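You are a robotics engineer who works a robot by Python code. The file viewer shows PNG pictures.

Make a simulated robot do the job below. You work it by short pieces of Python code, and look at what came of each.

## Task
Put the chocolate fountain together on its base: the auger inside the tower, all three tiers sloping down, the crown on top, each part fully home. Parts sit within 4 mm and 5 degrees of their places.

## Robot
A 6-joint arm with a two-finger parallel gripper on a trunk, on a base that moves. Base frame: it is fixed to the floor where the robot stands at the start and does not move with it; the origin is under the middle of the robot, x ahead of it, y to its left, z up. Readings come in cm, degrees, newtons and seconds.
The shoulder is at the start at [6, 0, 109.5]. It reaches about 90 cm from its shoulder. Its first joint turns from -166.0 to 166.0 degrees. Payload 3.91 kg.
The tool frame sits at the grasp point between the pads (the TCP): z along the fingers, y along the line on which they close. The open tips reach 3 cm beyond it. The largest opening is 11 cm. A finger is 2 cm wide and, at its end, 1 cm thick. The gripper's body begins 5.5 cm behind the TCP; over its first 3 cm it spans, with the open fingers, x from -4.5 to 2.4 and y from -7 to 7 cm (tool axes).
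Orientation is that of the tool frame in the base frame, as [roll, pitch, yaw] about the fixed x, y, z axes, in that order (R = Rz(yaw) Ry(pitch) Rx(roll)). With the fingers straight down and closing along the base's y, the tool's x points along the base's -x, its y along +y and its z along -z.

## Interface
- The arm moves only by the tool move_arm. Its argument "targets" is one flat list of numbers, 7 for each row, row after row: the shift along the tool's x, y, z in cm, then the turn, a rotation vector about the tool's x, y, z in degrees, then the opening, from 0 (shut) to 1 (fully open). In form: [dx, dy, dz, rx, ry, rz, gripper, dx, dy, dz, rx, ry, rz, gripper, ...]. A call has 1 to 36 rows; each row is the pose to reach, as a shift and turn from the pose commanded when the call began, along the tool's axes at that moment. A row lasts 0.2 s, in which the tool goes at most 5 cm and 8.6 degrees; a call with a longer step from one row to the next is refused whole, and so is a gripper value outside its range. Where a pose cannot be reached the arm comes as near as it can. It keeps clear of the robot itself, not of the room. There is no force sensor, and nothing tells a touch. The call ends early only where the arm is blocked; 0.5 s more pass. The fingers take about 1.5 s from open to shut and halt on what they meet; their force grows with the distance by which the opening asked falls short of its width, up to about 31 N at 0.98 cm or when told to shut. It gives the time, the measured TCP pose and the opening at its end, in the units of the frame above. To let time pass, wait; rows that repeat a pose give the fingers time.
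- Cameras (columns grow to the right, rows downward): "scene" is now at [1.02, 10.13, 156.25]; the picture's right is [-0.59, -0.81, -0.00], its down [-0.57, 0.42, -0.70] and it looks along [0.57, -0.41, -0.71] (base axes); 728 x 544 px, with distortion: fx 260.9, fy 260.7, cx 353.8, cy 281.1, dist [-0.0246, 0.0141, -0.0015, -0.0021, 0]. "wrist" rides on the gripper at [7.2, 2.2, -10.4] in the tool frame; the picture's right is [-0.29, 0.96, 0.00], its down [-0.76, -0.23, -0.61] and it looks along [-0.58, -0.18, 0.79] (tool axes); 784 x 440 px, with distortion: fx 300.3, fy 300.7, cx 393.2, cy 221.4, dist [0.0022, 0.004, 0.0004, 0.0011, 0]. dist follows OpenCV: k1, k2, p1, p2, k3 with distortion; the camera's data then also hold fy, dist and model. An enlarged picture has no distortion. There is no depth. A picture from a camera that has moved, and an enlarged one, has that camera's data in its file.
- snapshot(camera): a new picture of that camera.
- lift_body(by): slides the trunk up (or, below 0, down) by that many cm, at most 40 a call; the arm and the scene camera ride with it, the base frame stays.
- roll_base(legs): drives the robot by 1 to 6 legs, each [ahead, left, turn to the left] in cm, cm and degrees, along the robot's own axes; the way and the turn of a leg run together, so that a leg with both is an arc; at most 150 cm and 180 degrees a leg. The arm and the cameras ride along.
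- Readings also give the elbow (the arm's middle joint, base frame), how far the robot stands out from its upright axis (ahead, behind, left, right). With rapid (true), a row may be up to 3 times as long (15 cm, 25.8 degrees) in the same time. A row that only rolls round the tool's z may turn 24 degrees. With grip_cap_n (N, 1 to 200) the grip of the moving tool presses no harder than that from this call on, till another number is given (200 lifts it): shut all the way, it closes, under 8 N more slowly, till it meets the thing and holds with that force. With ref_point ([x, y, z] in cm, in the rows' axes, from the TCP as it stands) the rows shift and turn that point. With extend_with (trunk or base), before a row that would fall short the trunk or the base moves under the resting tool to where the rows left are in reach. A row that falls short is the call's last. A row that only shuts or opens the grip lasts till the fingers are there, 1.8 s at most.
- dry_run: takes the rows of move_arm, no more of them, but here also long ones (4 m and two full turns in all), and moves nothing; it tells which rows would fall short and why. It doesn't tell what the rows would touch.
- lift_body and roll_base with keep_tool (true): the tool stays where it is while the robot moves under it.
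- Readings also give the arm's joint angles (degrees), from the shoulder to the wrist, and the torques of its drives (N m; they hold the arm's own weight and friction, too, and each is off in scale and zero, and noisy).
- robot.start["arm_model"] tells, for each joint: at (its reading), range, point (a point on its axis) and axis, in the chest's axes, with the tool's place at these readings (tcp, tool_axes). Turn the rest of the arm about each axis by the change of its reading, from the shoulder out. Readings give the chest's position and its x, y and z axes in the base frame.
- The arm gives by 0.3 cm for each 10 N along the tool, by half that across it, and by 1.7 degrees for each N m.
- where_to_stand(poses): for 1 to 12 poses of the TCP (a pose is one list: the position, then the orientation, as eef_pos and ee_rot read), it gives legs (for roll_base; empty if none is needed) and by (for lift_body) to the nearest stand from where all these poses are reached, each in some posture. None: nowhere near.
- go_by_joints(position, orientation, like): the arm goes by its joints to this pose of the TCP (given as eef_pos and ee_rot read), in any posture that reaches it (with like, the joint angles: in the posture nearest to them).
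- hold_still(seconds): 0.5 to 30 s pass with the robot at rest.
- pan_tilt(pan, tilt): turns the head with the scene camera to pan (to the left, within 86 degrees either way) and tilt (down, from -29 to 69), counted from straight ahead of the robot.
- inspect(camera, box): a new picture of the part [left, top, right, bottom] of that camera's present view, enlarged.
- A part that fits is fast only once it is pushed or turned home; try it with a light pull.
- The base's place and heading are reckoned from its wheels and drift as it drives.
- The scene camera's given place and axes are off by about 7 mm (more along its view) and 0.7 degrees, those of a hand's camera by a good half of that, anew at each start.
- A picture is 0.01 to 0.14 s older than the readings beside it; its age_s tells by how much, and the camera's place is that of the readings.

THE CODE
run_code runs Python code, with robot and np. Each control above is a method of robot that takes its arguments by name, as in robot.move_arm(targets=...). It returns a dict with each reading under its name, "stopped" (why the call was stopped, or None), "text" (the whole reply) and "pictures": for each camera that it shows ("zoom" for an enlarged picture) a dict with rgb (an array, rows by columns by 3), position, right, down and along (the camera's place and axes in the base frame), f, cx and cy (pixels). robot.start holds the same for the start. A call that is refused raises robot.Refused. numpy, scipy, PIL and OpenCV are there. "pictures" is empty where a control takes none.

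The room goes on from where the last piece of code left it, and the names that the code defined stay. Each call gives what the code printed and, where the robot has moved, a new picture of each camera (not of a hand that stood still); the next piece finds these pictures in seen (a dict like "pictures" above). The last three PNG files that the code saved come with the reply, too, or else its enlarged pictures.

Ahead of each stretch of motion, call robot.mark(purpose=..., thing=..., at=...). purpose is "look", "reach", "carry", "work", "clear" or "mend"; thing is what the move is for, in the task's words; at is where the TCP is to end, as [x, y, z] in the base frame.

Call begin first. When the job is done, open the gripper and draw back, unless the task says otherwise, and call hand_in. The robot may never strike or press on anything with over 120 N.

Request:
begin()

```text
The code runs in /workdir/runs/start0.
time_s: 0.0
eef_pos: [26.46, -35.21, 114.54]
ee_rot: [180.0, 0.1, -179.9]
finger_gap: 10.99
joint angles: [59.9, 18.0, 0.0, 84.0, 0.0, 78.0, -59.9]
joint torques: [-0.13, -12.19, -0.61, -7.43, 0.05, -0.07, 0.09]
elbow: [10.16, -7.35, 144.84]
trunk travel left (down, up): [-53.5, 5.5]
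robot x, y, heading: [0.06, -0.21, -0.3]
stands out: [31.7, 29.6, 29.6, 42.2]
chest position: [0.0, -0.03, 109.55]
chest axes: [[1.0, 0.0, -0.0001], [0.0, 1.0, 0.0003], [0.0001, -0.0003, 1.0]]
head pan, tilt: [-36.1, 45.3]
at 0 s; pictures: scene, wrist
```

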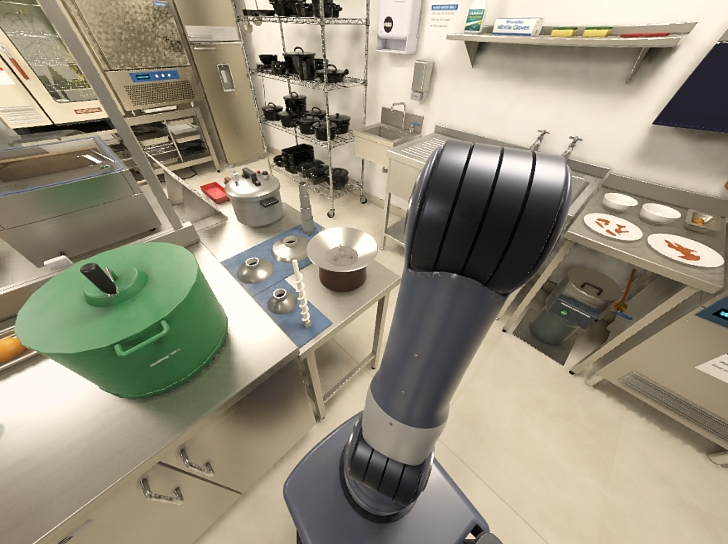

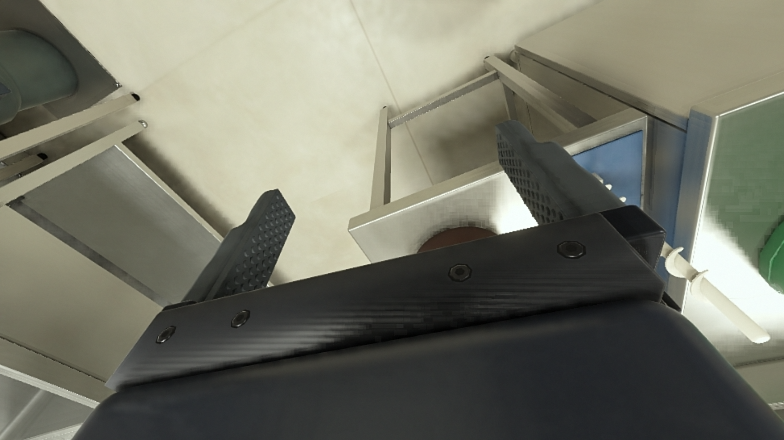

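```python
import numpy as np, json
print(robot.start.keys())
for k,v in robot.start.items():
    if k not in('pictures','text'): print(k,v)
for k,p in robot.start['pictures'].items():
    print(k,{a:b for a,b in p.items() if a!='rgb'})
r=robot.inspect(camera='scene',box=[210,160,400,350])
print(r['text'])
z=r['pictures']['zoom']
print({a:b for a,b in z.items() if a!='rgb'}, z['rgb'].shape)
```

```text
dict_keys(['stopped', 'text', 'time_s', 'eef_pos', 'ee_rot', 'finger_gap', 'joint angles', 'joint torques', 'elbow', 'trunk travel left (down, up)', 'robot x, y, heading', 'stands out', 'chest position', 'chest axes', 'head pan, tilt', 'pictures', 'arm_model'])
stopped None
time_s 0.0
eef_pos [26.46, -35.21, 114.54]
ee_rot [180.0, 0.1, -179.9]
finger_gap 10.99
joint angles [59.9, 18.0, 0.0, 84.0, 0.0, 78.0, -59.9]
joint torques [-0.13, -12.19, -0.61, -7.43, 0.05, -0.07, 0.09]
elbow [10.16, -7.35, 144.84]
trunk travel left (down, up) [-53.5, 5.5]
robot x, y, heading [0.06, -0.21, -0.3]
stands out [31.7, 29.6, 29.6, 42.2]
chest position [0.0, -0.03, 109.55]
chest axes [[1.0, 0.0, -0.0001], [0.0, 1.0, 0.0003], [0.0001, -0.0003, 1.0]]
head pan, tilt [-36.1, 45.3]
arm_model {'at': [59.9, 18.04, 0.0, 84.01, 0.0, 77.95, -59.9], 'range': [[-164.0, 164.0], [-84.0, 118.0], [0.0, 0.0], [2.0, 152.0], [-164.0, 164.0], [-115.0, 115.0], [-172.0, 172.0]], 'point': [[5.99, 0.02, -16.55], [5.99, 0.03, 0.02], [7.68, -2.9, 10.4], [10.21, -7.25, 35.56], [15.17, -15.8, 30.38], [26.37, -35.14, 25.62], [26.37, -35.14, 18.62]], 'axis': [[0.0001, -0.0003, -1.0], [0.8651, 0.5015, 0.0], [0.0, 0.0, 0.0], [0.8651, 0.5015, 0.0], [0.4905, -0.8461, -0.2086], [0.8651, 0.5015, -0.0001], [0.0, -0.0002, -1.0]], 'slides': [False, False, False, False, False, False, False], 'tcp': [26.37, -35.14, 5.12], 'tool_axes':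 [[-1.0, -0.0001, 0.0], [-0.0001, 1.0, -0.0002], [0.0, -0.0002, -1.0]]}
scene {'position': array([  1.02,  10.13, 156.25]), 'right': array([-5.894e-01, -8.078e-01, -1.000e-04]), 'down': array([-0.5746,  0.4194, -0.7028]), 'along': array([ 0.5678, -0.4142, -0.7113]), 'f': 260.9, 'cx': 353.8, 'cy': 281.1, 'fy': 260.7, 'dist': array([-0.0246,  0.0141, -0.0015, -0.0021,  0.    ]), 'model': 'radial', 'age_s': 0.031}
wrist {'position': array([ 19.13, -33.03, 124.98]), 'right': array([0.2898, 0.9571, 0.0019]), 'down': array([ 0.7611, -0.2317,  0.6058]), 'along': array([ 0.5803, -0.1742, -0.7956]), 'f': 300.3, 'cx': 393.2, 'cy': 221.4, 'fy': 300.7, 'dist': array([0.0022, 0.004 , 0.0004, 0.0011, 0.    ]), 'model': 'radial', 'age_s': 0.017}
2.84 times; it has an f, cx and cy of its own
{'position': array([  1.02,  10.13, 156.25]), 'right': array([-5.894e-01, -8.078e-01, -1.000e-04]), 'down': array([-0.5746,  0.4194, -0.7028]), 'along': array([ 0.5678, -0.4142, -0.7113]), 'f': 741.0, 'cx': 502.9, 'cy': 345.4, 'age_s': 0.031} (543, 728, 3)
at 0 s; pictures: 002_zoom.png
```

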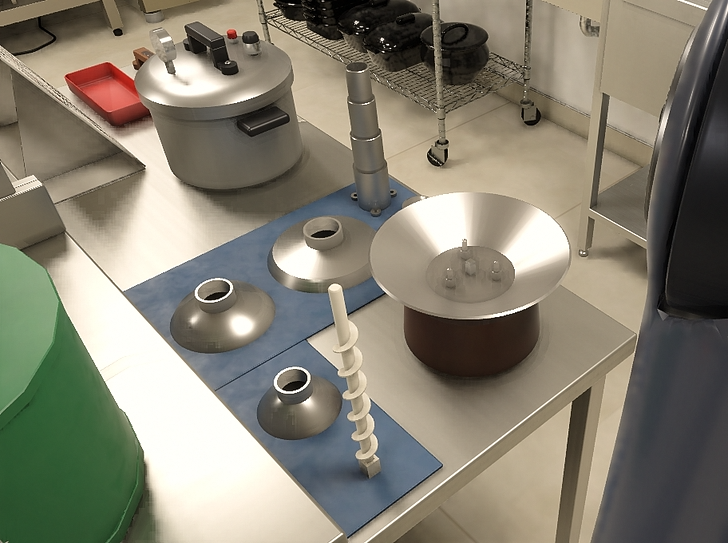

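```python
Z={}
for n,b in dict(base=[300,220,390,295],tower=[270,172,350,245],tiers=[230,228,330,302],auger=[255,250,345,340]).items():
    r=robot.inspect(camera='scene',box=b)
    Z[n]=r['pictures']['zoom']
from PIL import Image
for n in ['base','tower','auger']:
    Image.fromarray(Z[n]['rgb']).resize((1456,1088),Image.LANCZOS).save(n+'.png')
```

```text
at 0 s; pictures: base.png, tower.png, auger.png
```

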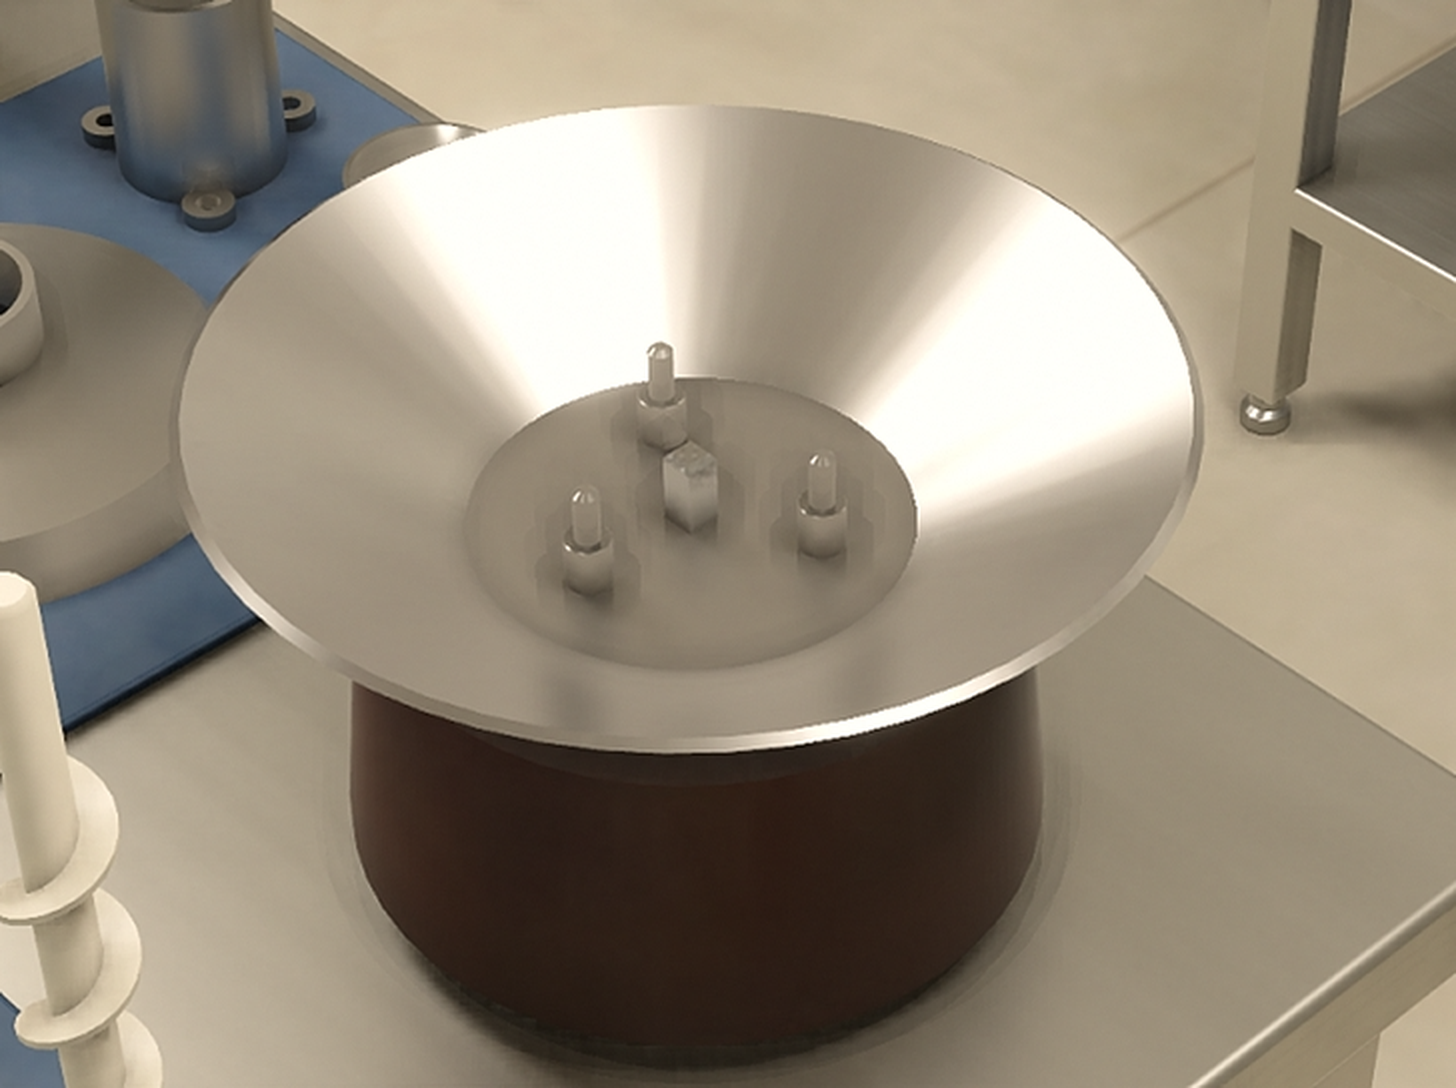

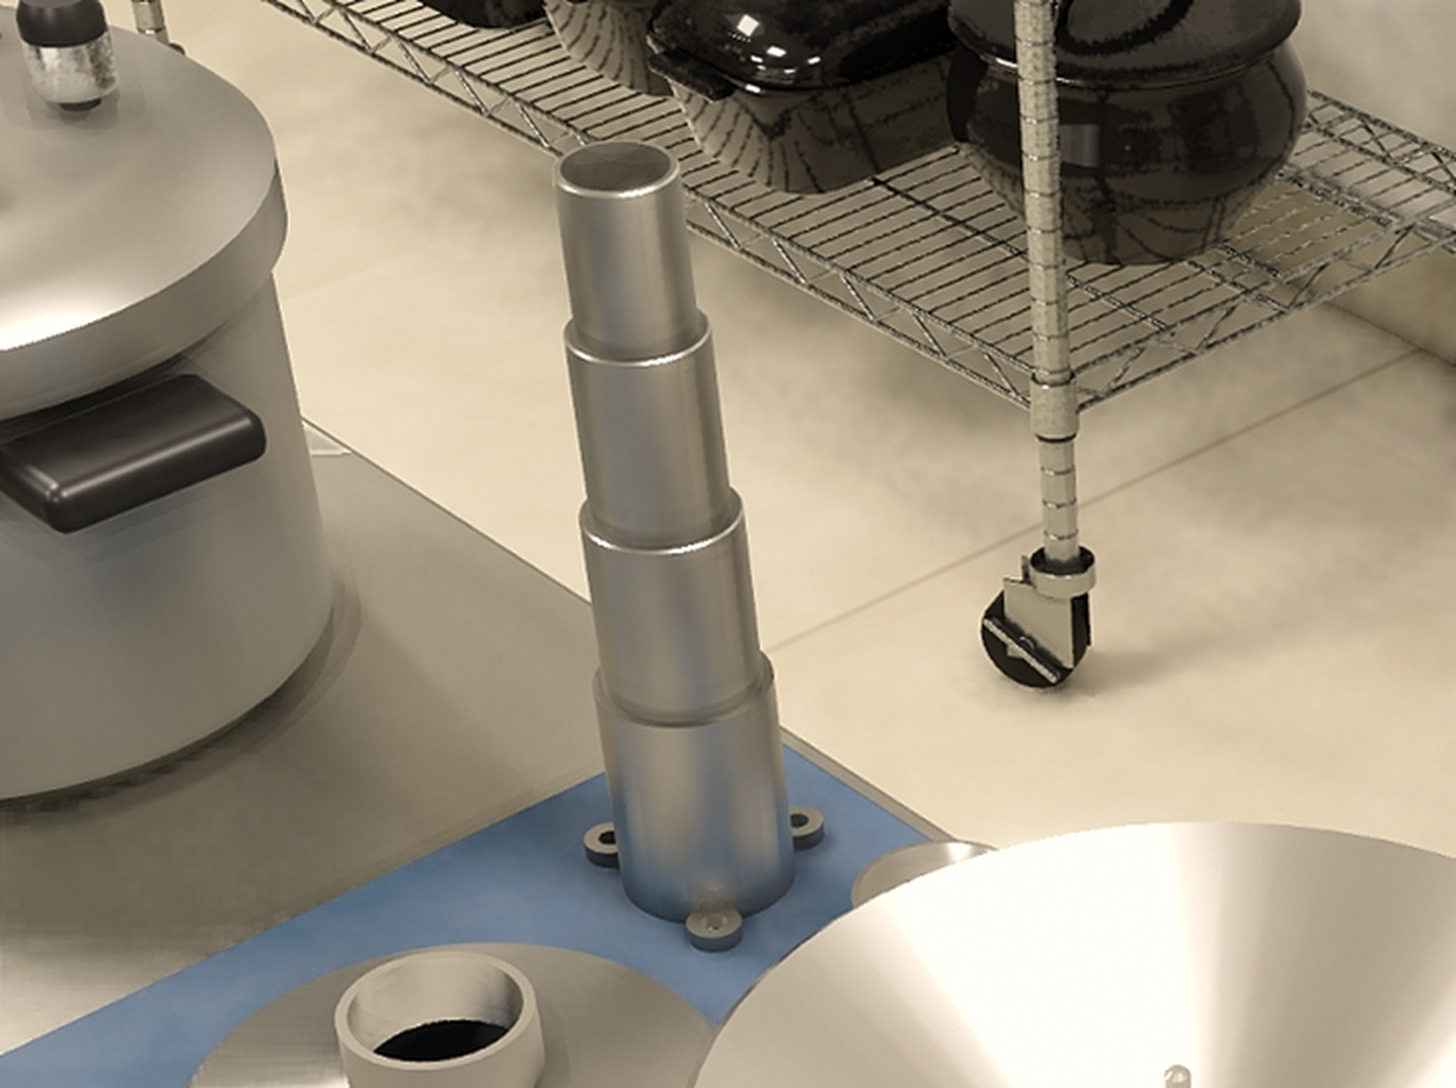

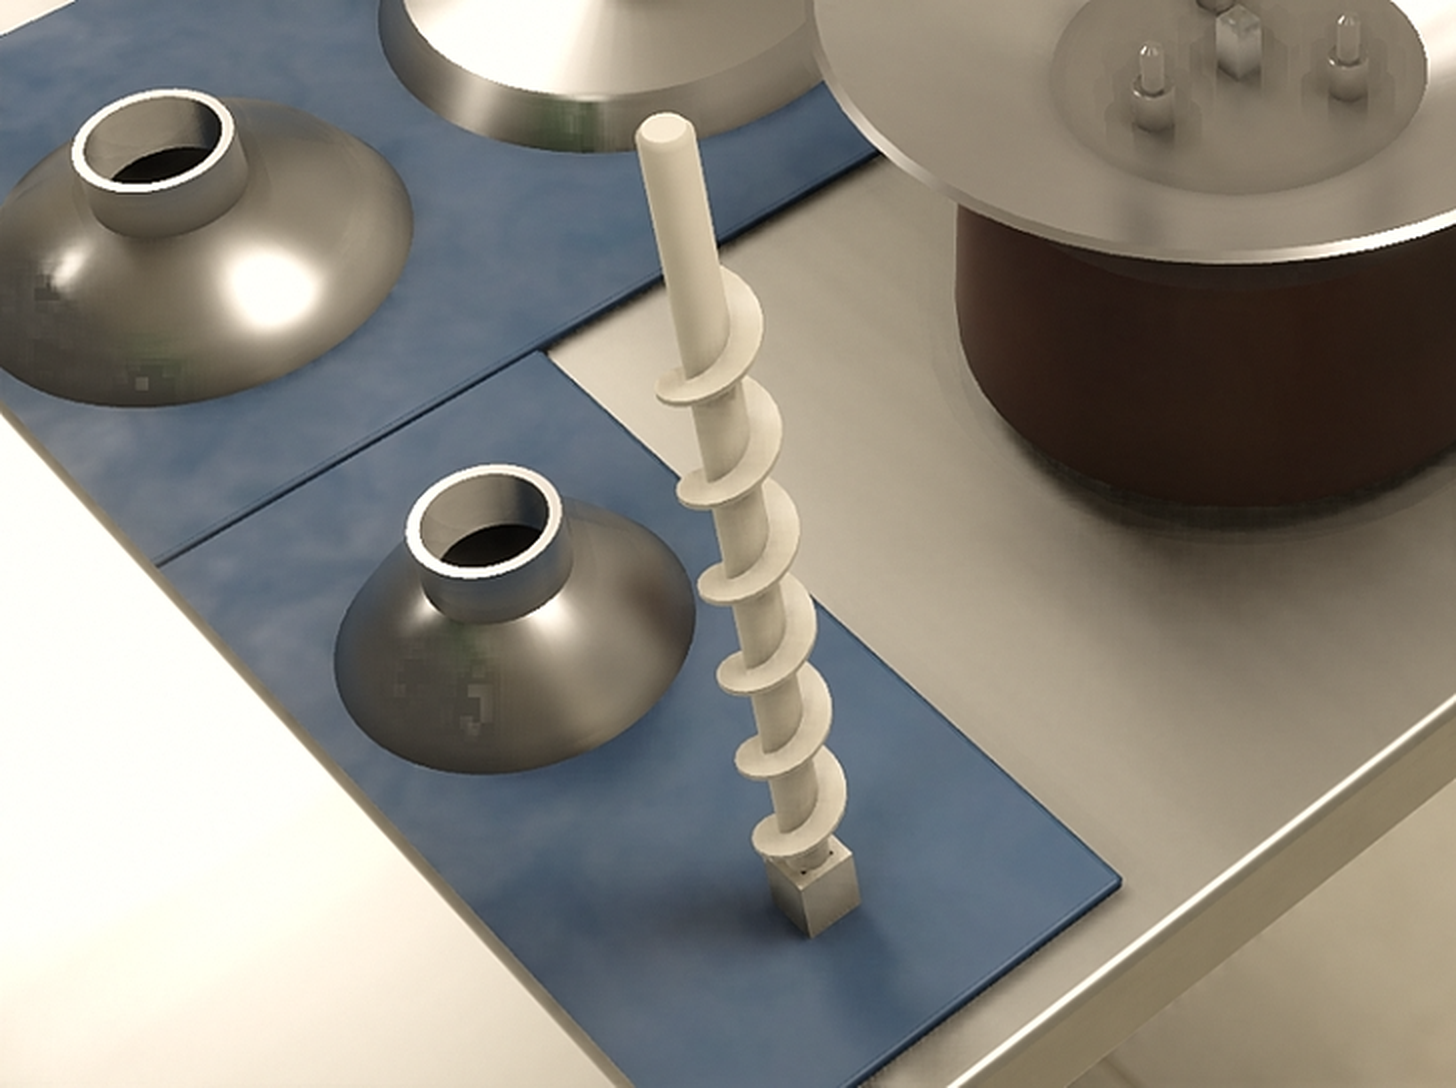

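```python
import cv2
from scipy.spatial.transform import Rotation as Rot
from scipy.optimize import least_squares
def ray(p,u,v):
    f=p['f']; fy=p.get('fy',f)
    if p.get('dist') is not None:
        K=np.array([[f,0,p['cx']],[0,fy,p['cy']],[0,0,1]])
        x,y=cv2.undistortPoints(np.array([[[u,v]]],float),K,np.array(p['dist'],float))[0,0]
    else:
        x=(u-p['cx'])/f; y=(v-p['cy'])/fy
    d=np.array(p['along'])+x*np.array(p['right'])+y*np.array(p['down'])
    return np.array(p['position'],float), d/np.linalg.norm(d)
def proj(p,X):
    X=np.atleast_2d(np.array(X,float))-p['position']
    c=np.stack([X@p['right'],X@p['down'],X@p['along']],1)
    x=c[:,0]/c[:,2]; y=c[:,1]/c[:,2]
    if p.get('dist') is not None:
        k1,k2,p1,p2,k3=p['dist']; r2=x*x+y*y
        g=1+k1*r2+k2*r2*r2+k3*r2**3
        x,y=x*g+2*p1*x*y+p2*(r2+2*x*x), y*g+p1*(r2+2*y*y)+2*p2*x*y
    return np.stack([p['cx']+p['f']*x,p['cy']+p.get('fy',p['f'])*y],1)
def onz(p,u,v,z):
    o,d=ray(p,u,v); return o+d*(z-o[2])/d[2]
def tri(*obs):
    A=np.zeros((3,3)); b=np.zeros(3); R=[]
    for p,u,v in obs:
        o,d=ray(p,u,v); M=np.eye(3)-np.outer(d,d); A+=M; b+=M@o; R.append((o,d))
    X=np.linalg.solve(A,b)
    return X,[round(float(np.linalg.norm(np.cross(X-o,d))),2) for o,d in R]
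def up(p,name,s=2):
    im=Image.fromarray(p['rgb']); im.resize((im.width*s,im.height*s),Image.LANCZOS).save(name+'.png')
np.set_printoptions(precision=2,suppress=True)
S0=robot.start['pictures']['scene']; W0=robot.start['pictures']['wrist']
Z['w1']=robot.inspect(camera='wrist',box=[560,100,784,360])['pictures']['zoom']
Z['w2']=robot.inspect(camera='wrist',box=[330,90,660,270])['pictures']['zoom']
up(Z['w1'],'w1'); up(Z['w2'],'w2')
Z['tab']=robot.inspect(camera='scene',box=[270,250,410,380])['pictures']['zoom']; up(Z['tab'],'tab')
```

```text
at 0 s; pictures: w1.png, w2.png, tab.png
```

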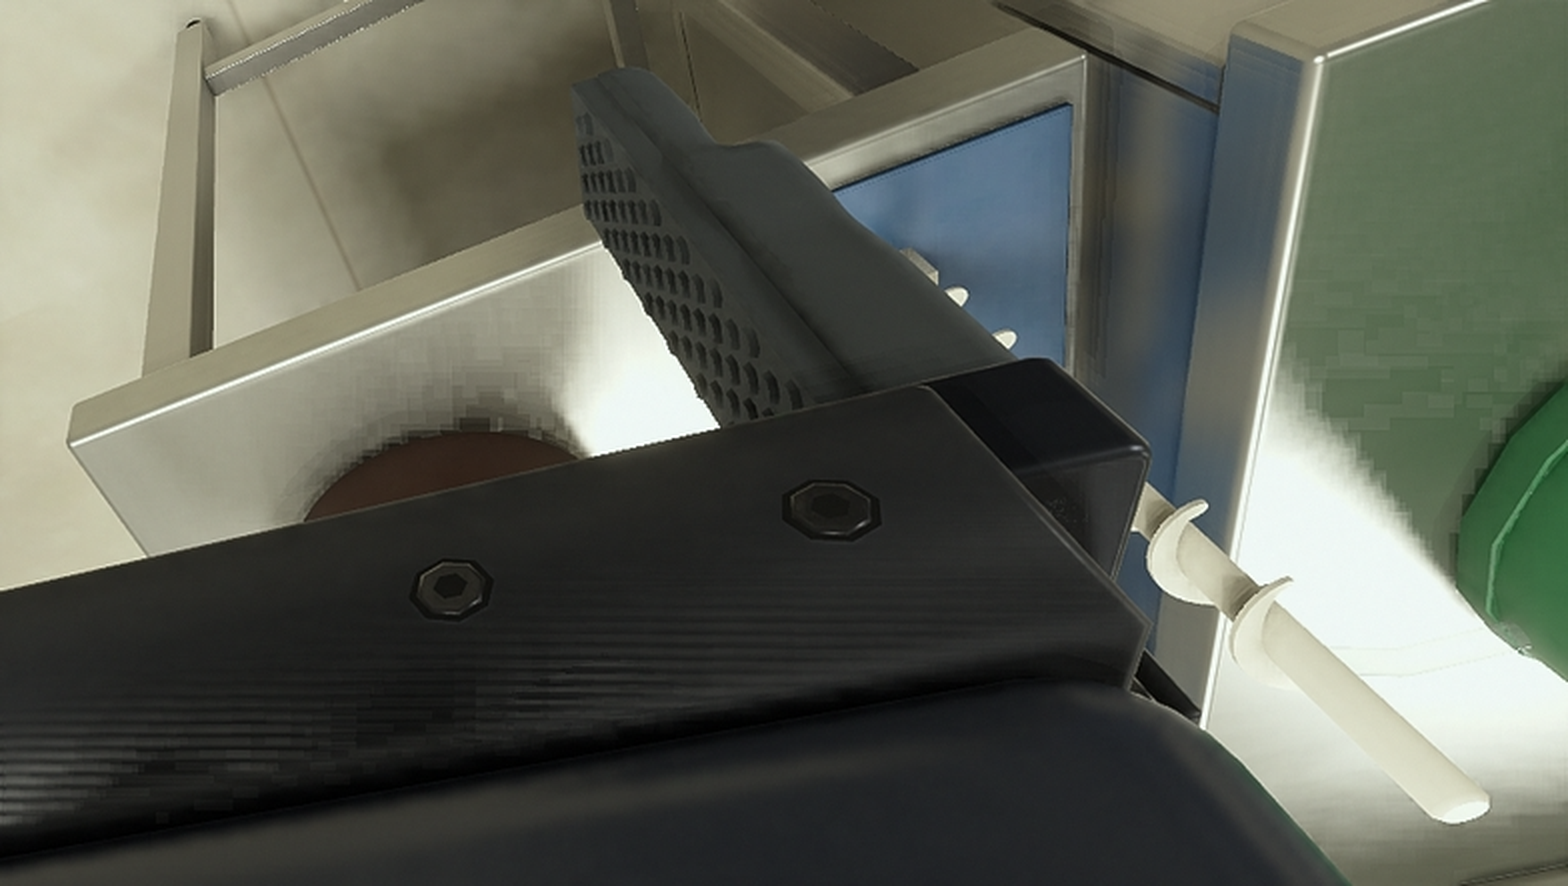

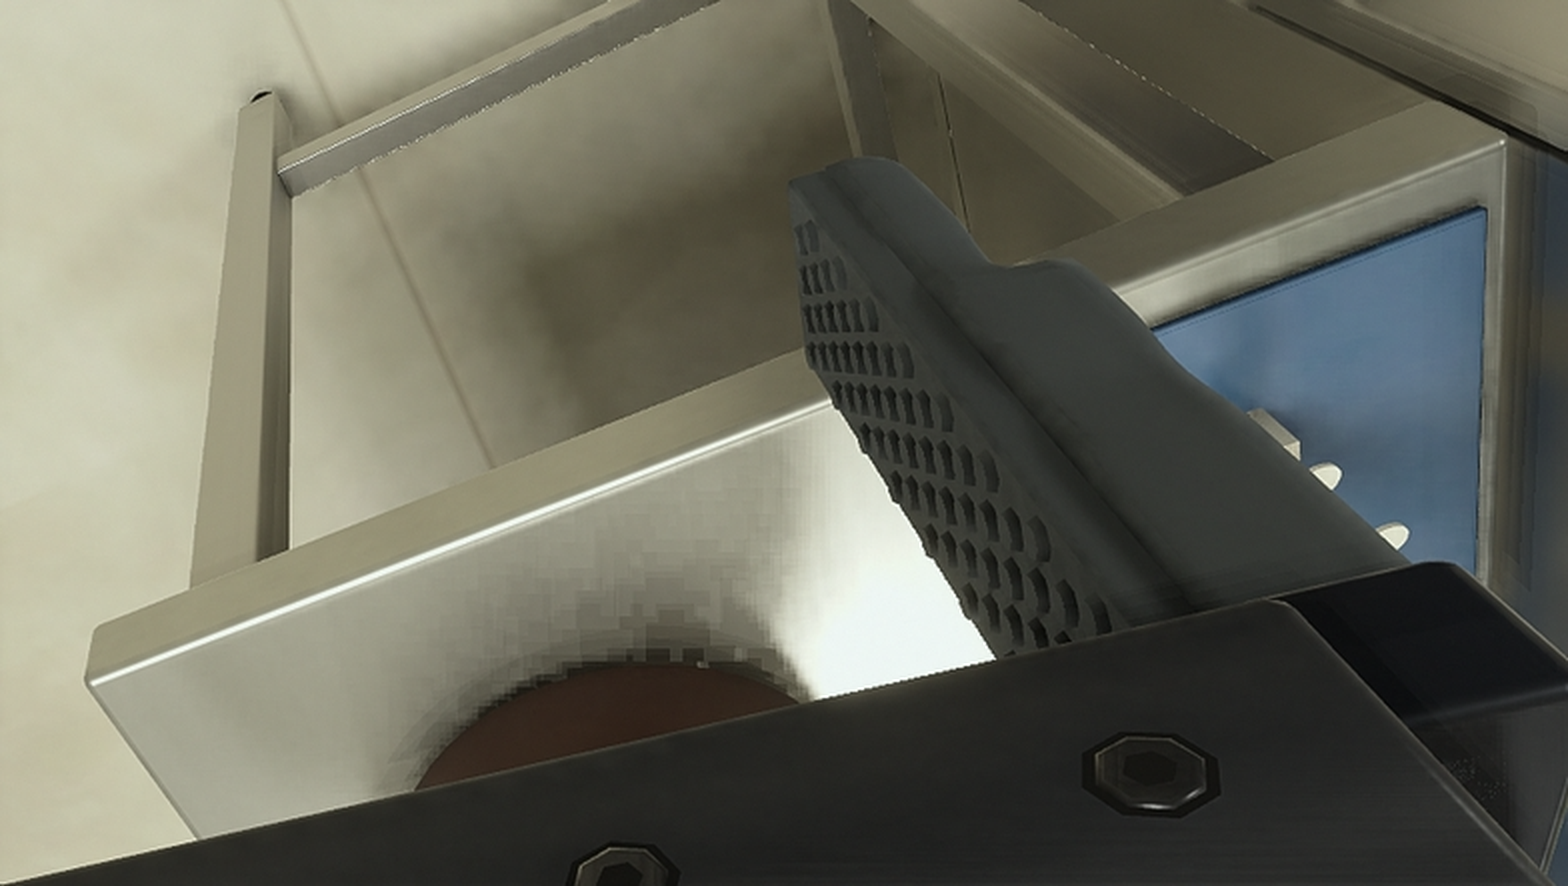

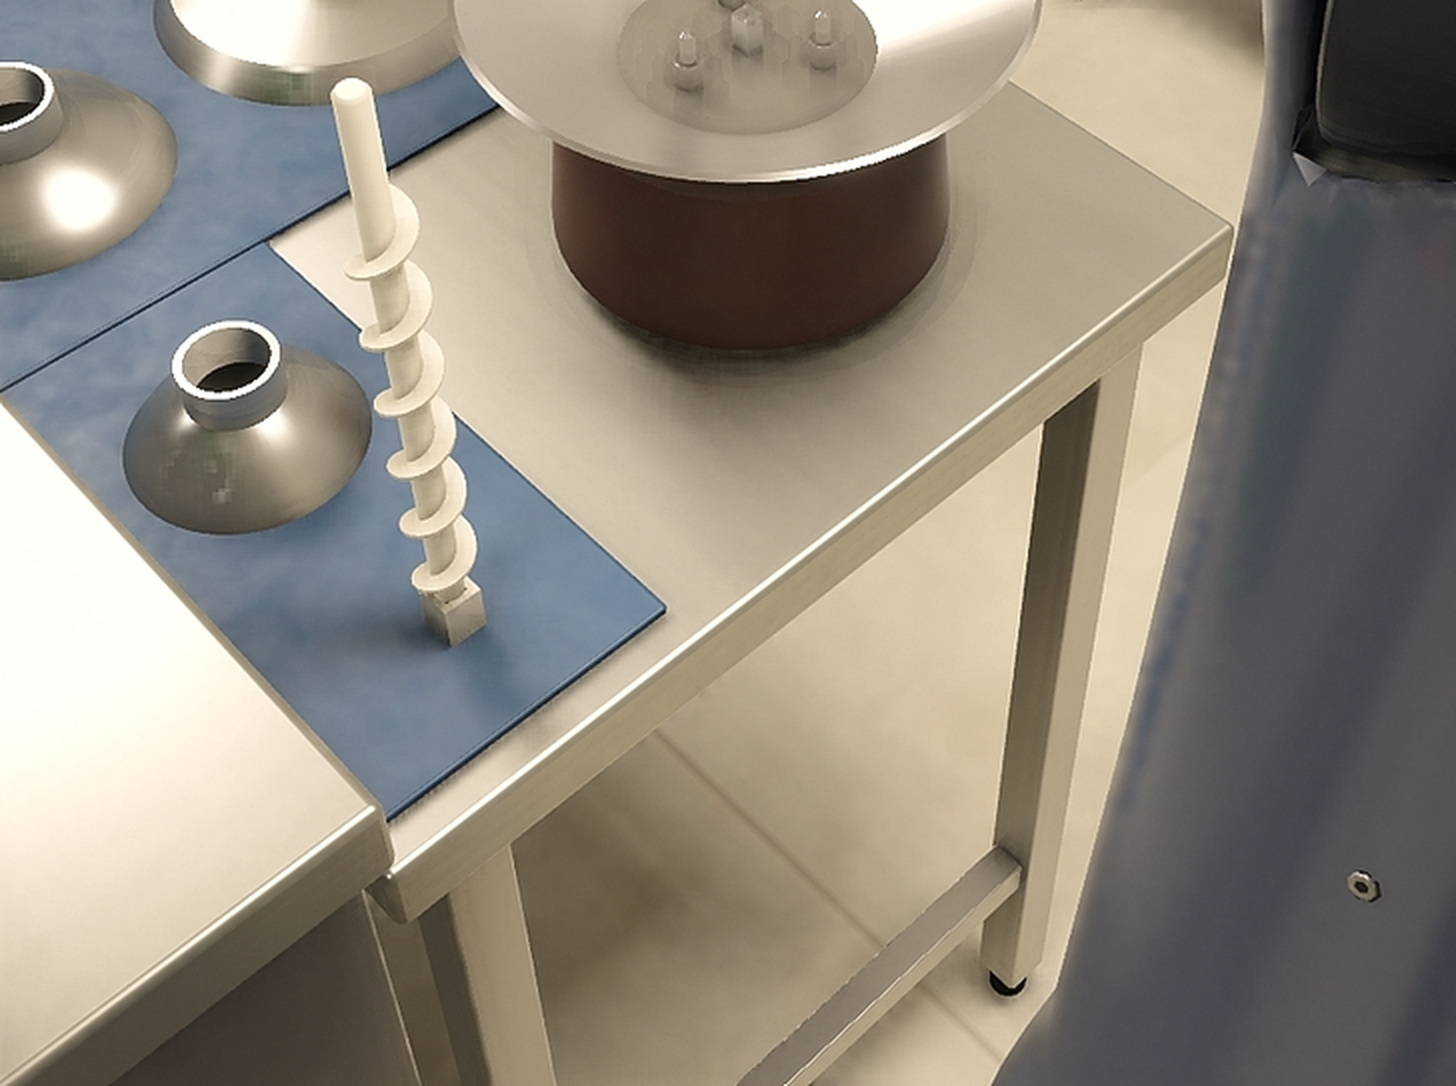

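```python
def h(n,u,v,s=2): return (Z[n],(u+.5)/s-.5,(v+.5)/s-.5)
print('auger top',tri(h('w1',1464,811),h('auger',664,129)))
print('table R corner',tri(h('w2',92,684),h('tab',1229,229)))
print('table L corner',tri(h('w2',1503,142),h('tab',391,876)))
print('counter corner',tri(h('w1',1320,60),h('tab',371,810)))
print('foot',tri(h('w2',262,97),h('tab',1008,985)))
for z in (75,76,77):
  print(z,'auger foot',onz(*h('auger',815,905),z),'tower',onz(*h('tower',708,872),z),'mat corner',onz(*h('tab',664,609),z))
```

```text
auger top (array([ 53.42,  -8.33, 109.68]), [0.4, 0.4])
table R corner (array([ 52.95, -52.37,  78.4 ]), [0.23, 0.23])
table L corner (array([45.13, -0.54, 79.04]), [0.44, 0.44])
counter corner (array([41.99,  0.25, 89.16]), [0.4, 0.4])
foot (array([ 56.04, -47.13,  -4.83]), [1.07, 1.07])
75 auger foot [57.38 -9.31 75.  ] tower [111.4  -40.09  75.  ] mat corner [ 52.57 -17.44  75.  ]
76 auger foot [56.69 -9.07 76.  ] tower [110.04 -39.47  76.  ] mat corner [ 51.94 -17.1   76.  ]
77 auger foot [55.99 -8.83 77.  ] tower [108.68 -38.85  77.  ] mat corner [ 51.3  -16.76  77.  ]
at 0 s; pictures: none, as the robot has not moved
```

```python
Z['tl']=robot.inspect(camera='scene',box=[262,222,322,267])['pictures']['zoom']; up(Z['tl'],'tl')
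Z['tm']=robot.inspect(camera='scene',box=[226,246,286,291])['pictures']['zoom']; up(Z['tm'],'tm')
Z['ts']=robot.inspect(camera='scene',box=[255,280,315,325])['pictures']['zoom']; up(Z['ts'],'ts')
for n in Z: print(n,Z[n]['f'],Z[n]['rgb'].shape)
```

```text
base 1882.8 (543, 728, 3)
tower 1932.0 (543, 728, 3)
tiers 1894.4 (543, 728, 3)
auger 1567.3 (543, 728, 3)
w1 514.6 (443, 784, 3)
w2 717.4 (443, 784, 3)
tab 1082.0 (543, 728, 3)
tl 3140.4 (543, 728, 3)
tm 3134.6 (543, 728, 3)
ts 3134.6 (543, 728, 3)
at 0 s; pictures: tl.png, tm.png, ts.png
```

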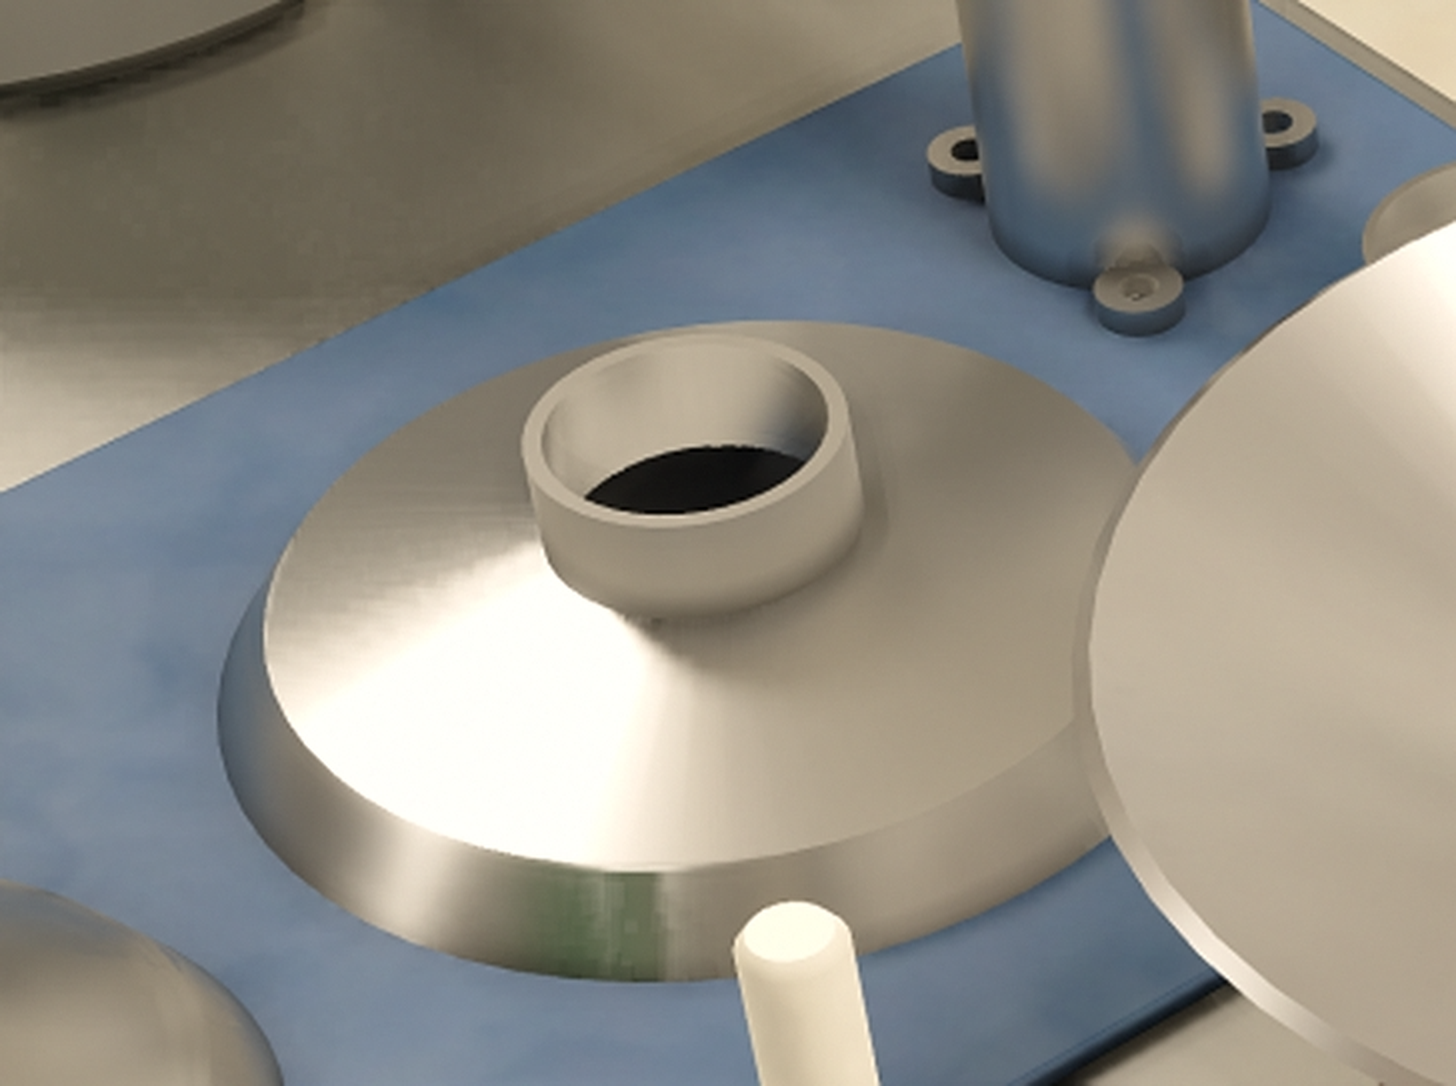

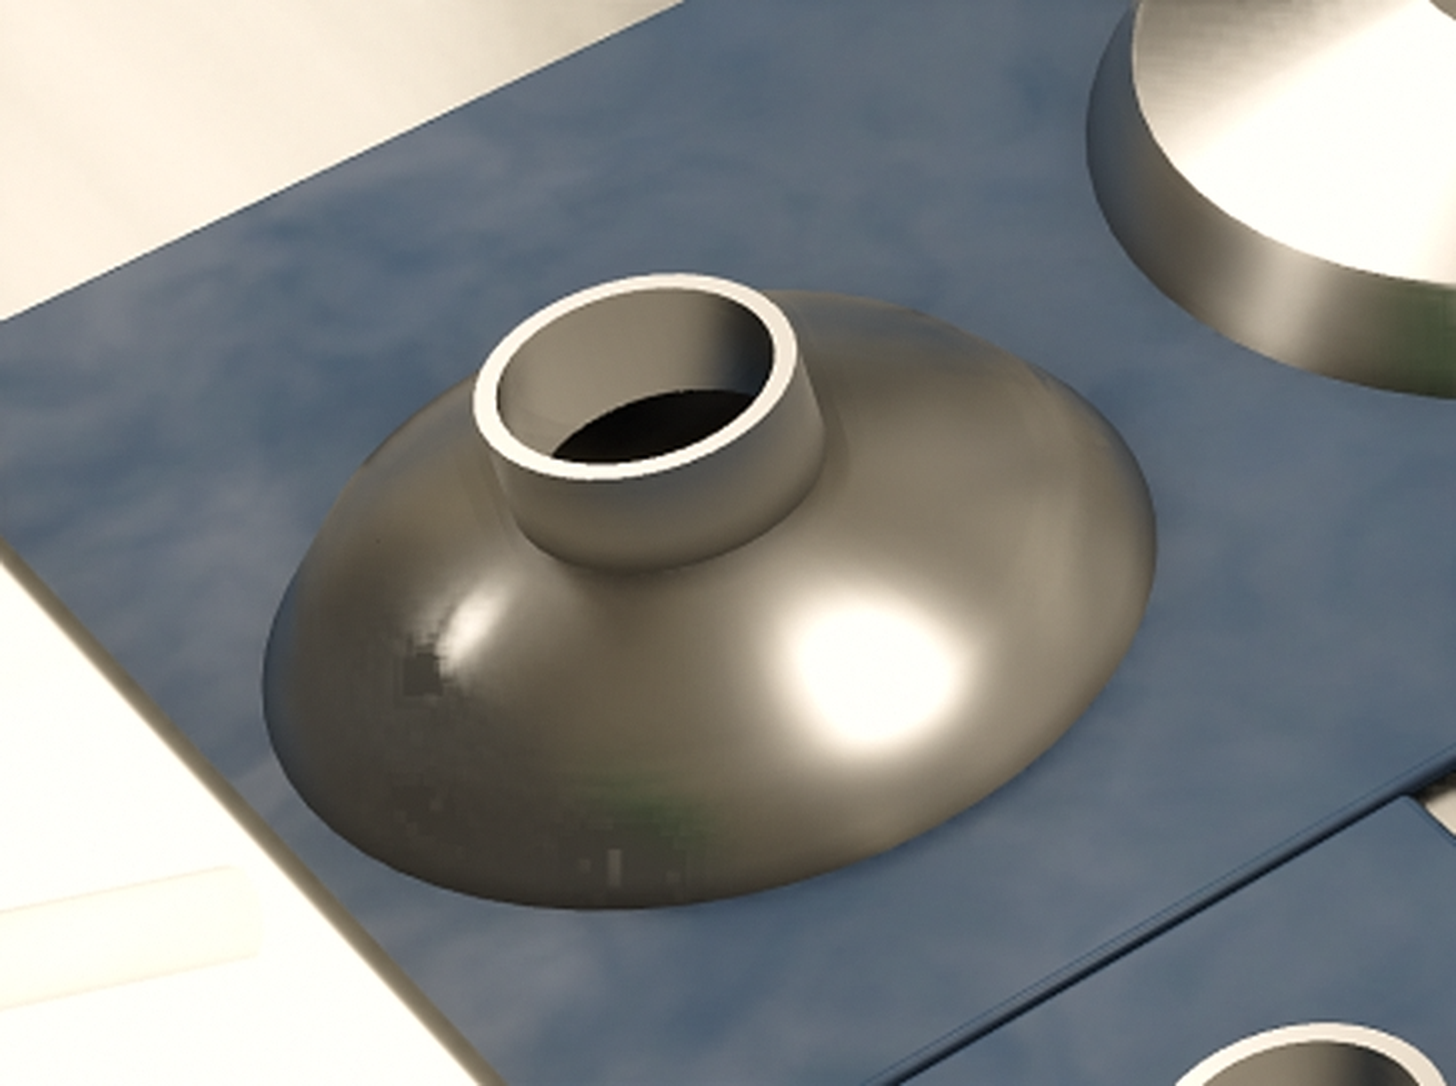

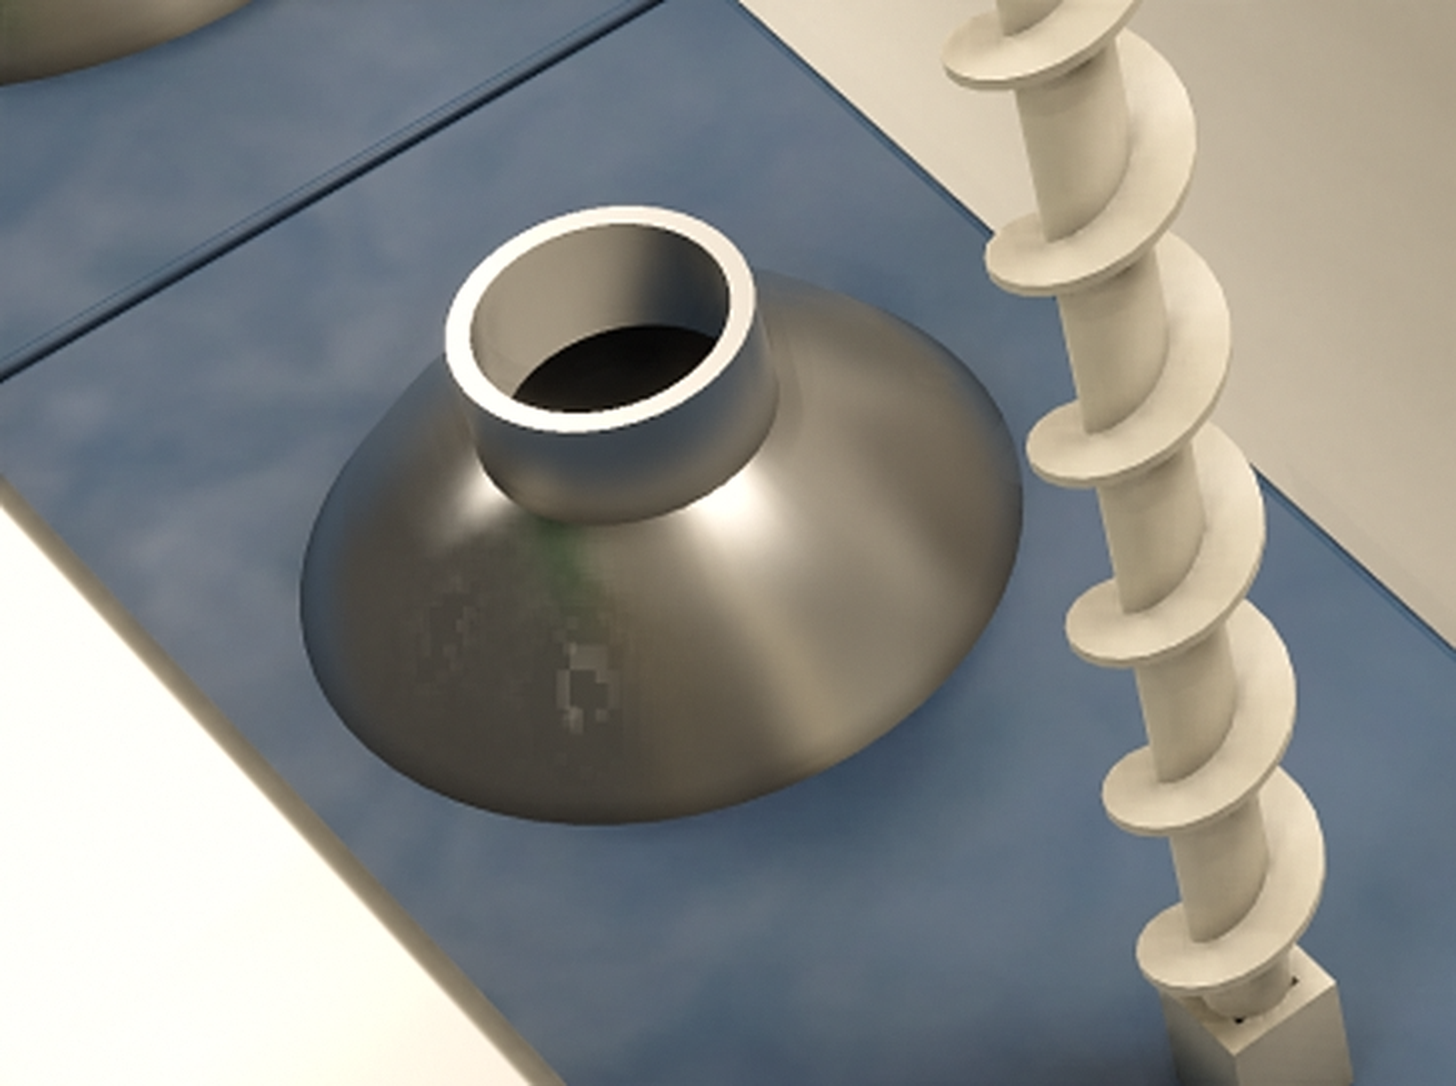

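```python
def circ(n,pts,z,s=2):
    P=np.array([onz(*h(n,u,v,s),z)[:2] for u,v in pts])
    r=least_squares(lambda q:np.linalg.norm(P-q[:2],axis=1)-q[2],[*P.mean(0),3])
    return r.x, np.abs(r.fun).max()
def coax(n,pts,c,z0=90,s=2):
    # circle whose centre is nearest the vertical axis through c
    r=least_squares(lambda z:circ(n,pts,z[0],s)[0][:2]-c[:2],[z0])
    q,e=circ(n,pts,r.x[0],s); return np.r_[q[:2],r.x[0],q[2]],round(e,3)
ZM=80.0
q,e=circ('tl',[(218,710),(260,830),(400,935),(640,981),(900,942),(1100,840)],ZM);print('L',q,e)
print(' collar top',coax('tl',[(521,450),(700,334),(849,410),(660,527),(560,505),(800,352),(800,483)],q))
print(' collar in',coax('tl',[(542,447),(700,346),(829,412),(665,514)],q))
print(' collar bot',coax('tl',[(548,560),(600,604),(680,617),(800,585),(862,515)],q))
print(' knee',coax('tl',[(264,630),(330,773),(640,870),(900,820),(760,321),(1050,380),(400,430)],q))
q,e=circ('tm',[(263,690),(350,840),(610,908),(900,845),(1100,680),(1157,540)],ZM);print('M',q,e)
print(' collar top',coax('tm',[(474,402),(670,273),(798,348),(600,479),(520,322),(740,432)],q))
print(' collar in',coax('tm',[(497,398),(665,287),(775,350),(603,464)],q))
print(' collar bot',coax('tm',[(517,520),(560,558),(635,572),(760,532),(824,450)],q))
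q,e=circ('ts',[(300,600),(370,755),(590,824),(850,755),(990,610),(1023,500)],ZM);print('S',q,e)
print(' collar top',coax('ts',[(446,335),(630,206),(755,295),(570,432),(500,247),(700,386)],q))
print(' collar in',coax('ts',[(470,333),(625,223),(731,300),(575,413)],q))
print(' collar bot',coax('ts',[(480,460),(520,506),(600,524),(720,485),(778,400)],q))
q,e=circ('tl',[(990,230),(1030,271),(1090,286),(1200,272),(1268,215)],ZM);print('T',q,e)
print(' top',coax('tower',[(555,172),(615,141),(679,165),(620,198)],q,105))
print(' s3',coax('tower',[(566,338),(640,365),(712,328),(590,358),(690,353)],q,105))
print(' s2',coax('tower',[(580,520),(660,553),(745,508),(610,546),(720,537)],q,105))
print(' s1',coax('tower',[(594,690),(680,727),(776,675),(630,719),(745,711)],q,105))
for u,v in [(968,150),(1275,121),(1138,288)]: print(' eye',onz(*h('tl',u,v),ZM+.6))
q,e=circ('base',[(351,820),(400,945),(550,1038),(700,1062),(900,1015),(1020,900),(1042,810)],ZM-.4);print('B',q,e)
print(' rim',coax('base',[(178,430),(300,210),(700,105),(1050,195),(1198,420),(1050,645),(680,738),(330,655)],q))
print(' floor',coax('base',[(467,520),(690,377),(917,520),(690,669),(530,625),(860,620)],q))
print('auger',onz(*h('auger',815,905),ZM), [onz(*h('auger',u,v),ZM) for u,v in [(772,898),(811,936),(860,903)]])
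print('table corners',onz(*h('tab',1229,229),79.6),onz(*h('tab',391,876),79.6),onz(*h('tower',300,415),79.6))
print('crown',onz(*h('tower',930,885),84))
print('cooker',onz(S0,260,215,80))
```

```text
L [ 96.01 -23.5    9.76] 0.04491072902820292
 collar top (array([ 96.03, -23.44,  85.25,   3.03]), np.float64(0.046))
 collar in (array([ 96.02, -23.47,  85.24,   2.65]), np.float64(0.013))
 collar bot (array([ 96.04, -23.43,  83.14,   3.01]), np.float64(0.02))
 knee (array([ 96.03, -23.45,  81.66,   8.54]), np.float64(0.05))
M [91.61 -3.88  7.65] 0.10634993404606963
 collar top (array([91.6 , -3.93, 85.32,  2.69]), np.float64(0.037))
 collar in (array([91.6 , -3.94, 85.3 ,  2.31]), np.float64(0.004))
 collar bot (array([91.6 , -3.9 , 83.14,  2.62]), np.float64(0.029))
S [68.68 -5.54  5.6 ] 0.03883310820621588
 collar top (array([68.66, -5.61, 85.28,  2.31]), np.float64(0.026))
 collar in (array([68.66, -5.62, 85.27,  1.95]), np.float64(0.002))
 collar bot (array([68.66, -5.59, 83.13,  2.3 ]), np.float64(0.008))
T [104.65 -37.07   2.98] 0.016971890959065927
 top (array([104.52, -37.35, 104.79,   1.88]), np.float64(0.05))
 s3 (array([104.52, -37.34,  99.7 ,   2.22]), np.float64(0.041))
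 s2 (array([104.57, -37.25,  93.61,   2.61]), np.float64(0.023))
 s1 (array([104.58, -37.21,  87.57,   2.98]), np.float64(0.051))
 eye [107.64 -34.93  80.6 ]
 eye [104.76 -40.73  80.6 ]
 eye [101.12 -35.37  80.6 ]
B [ 67.52 -32.74  10.06] 0.1009992572948164
 rim (array([ 67.46, -32.84,  94.78,  13.43]), np.float64(0.295))
 floor (array([ 67.43, -32.88,  90.5 ,   6.14]), np.float64(0.066))
auger [53.91 -8.11 80.  ] [array([54.87, -7.21, 80.  ]), array([53.02, -7.49, 80.  ]), array([53.2 , -9.21, 80.  ])]
table corners [ 52.42 -51.54  79.6 ] [45.32 -0.49 79.6 ] [143.03 -39.69  79.6 ]
crown [ 94.29 -39.97  84.  ]
cooker [133.47 -22.77  80.  ]
at 0 s; pictures: none, as the robot has not moved
```

```python
for n,(u,v) in dict(sinkleg=(382,250),sinkleg2=(503,330),leg3=(573,372),leg4=(590,384),shelfwheel=(331,213),shelf2=(363,200)).items(): print(n,onz(S0,u,v,0))
for z in (20,30,40): print(z,[onz(S0,u,v,z)[:2] for u,v in [(283,490),(325,437),(360,413),(300,540),(460,490),(488,530)]])
for n,(u,v) in dict(p1=(585,487),p2=(821,451),p3=(659,343)).items(): print(n,onz(*h('base',u,v),93.6))
for n,(u,v) in dict(p1=(589,570),p2=(823,535),p3=(663,425)).items(): print(n,onz(*h('base',u,v),90.5))
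print('drive',[onz(*h('base',u,v),90.5) for u,v in [(665,514),(692,532),(718,511)]])
print('counter edge',onz(S0,192,226,89.6),onz(*h('tab',371,810),89.6),'pot',onz(S0,160,350,89.6))
AM=robot.start['arm_model']
AX=np.array(AM['axis']);PT=np.array(AM['point']);AT=np.array(AM['at']);RG=np.array(AM['range'])
TC=np.array(AM['tcp']);TA=Rot.from_matrix(np.array(AM['tool_axes']).T).as_matrix()
JI=[0,1,3,4,5,6]
def fk(q):
    R=np.eye(3);t=np.zeros(3);pts={}
    for i in JI:
        pts[i]=R@PT[i]+t
        Ri=Rot.from_rotvec(AX[i]/np.linalg.norm(AX[i])*np.radians(q[i]-AT[i])).as_matrix()
        t=t+R@(PT[i]-Ri@PT[i]);R=R@Ri
    return R@TC+t,R@TA,pts
def Rz(a): return Rot.from_euler('z',a,degrees=True).as_matrix()
def ik(p,R,stand,q0):
    # stand=(x,y,heading,chest z)
    B=Rz(stand[2]);o=np.array([stand[0],stand[1],stand[3]])
    pl=B.T@(np.array(p)-o);Rl=B.T@R
    def full(x): q=np.zeros(7);q[JI]=x;return q
    def f(x):
        a,b,_=fk(full(x));return np.r_[a-pl,20*Rot.from_matrix(b@Rl.T).as_rotvec()]
    r=least_squares(f,np.array(q0,float)[JI],method='lm')
    q=full(r.x);pts=fk(q)[2]
    return q,np.linalg.norm(r.fun),{k:B@v+o for k,v in pts.items()}
def tool(head,th,camup=True):
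    # fingers point along heading 'head', tilted th from straight down
    d=np.array([np.cos(np.radians(head)),np.sin(np.radians(head)),0]);t=np.radians(th)
    z=d*np.sin(t)+np.array([0,0,-np.cos(t)]);x=d*np.cos(t)+np.array([0,0,np.sin(t)])
    if not camup:x=-x
    return np.stack([x,np.cross(z,x),z],1)
q0=robot.start['joint angles']
st=(10,-42,0,109.5)
for p,hd in [((53.7,-8.2,108),30),((67.5,-32.8,124),30),((67.5,-32.8,118),30)]:
    print(ik(p,tool(hd,0,False),st,q0)[:2])
```

```text
sinkleg [ 143.61 -127.25    0.  ]
sinkleg2 [  22.77 -138.15    0.  ]
leg3 [ -21.81 -145.26    0.  ]
leg4 [ -31.47 -145.45    0.  ]
shelfwheel [ 228.84 -124.09    0.  ]
shelf2 [ 231.31 -171.84    0.  ]
20 [array([28.89, 25.74]), array([35.34,  1.53]), array([ 34.18, -17.91]), array([11.66, 26.94]), array([-14.36, -33.14]), array([-28.2, -32. ])]
30 [array([26.84, 24.6 ]), array([32.82,  2.16]), array([ 31.75, -15.85]), array([10.88, 25.7 ]), array([-13.23, -29.96]), array([-26.06, -28.91])]
40 [array([24.8 , 23.45]), array([30.3 ,  2.79]), array([ 29.31, -13.79]), array([10.1 , 24.47]), array([-12.1 , -26.79]), array([-23.91, -25.82])]
p1 [ 66.96 -29.25  93.6 ]
p2 [ 64.54 -35.1   93.6 ]
p3 [ 70.93 -34.26  93.6 ]
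p1 [ 67.24 -29.37  90.5 ]
p2 [ 64.73 -35.27  90.5 ]
p3 [ 71.22 -34.44  90.5 ]
drive [array([ 67.98, -32.32,  90.5 ]), array([ 66.92, -32.49,  90.5 ]), array([ 67.23, -33.56,  90.5 ])]
counter edge [126.18  10.09  89.6 ] [42.19  0.28 89.6 ] pot [64.37 32.48 89.6 ]
(array([-41.84,  36.32,   0.  ,  69.62,   0.02,  74.04,  11.84]), np.float64(1.8174300854754433e-14))
(array([-10.09,  35.68,   0.  ,  42.98,   0.02, 101.34, -19.9 ]), np.float64(1.316604492058739e-14))
(array([-10.09,  35.47,   0.  ,  53.51,   0.02,  91.01, -19.9 ]), np.float64(5.883859879586065e-15))
at 0 s; pictures: none, as the robot has not moved
```

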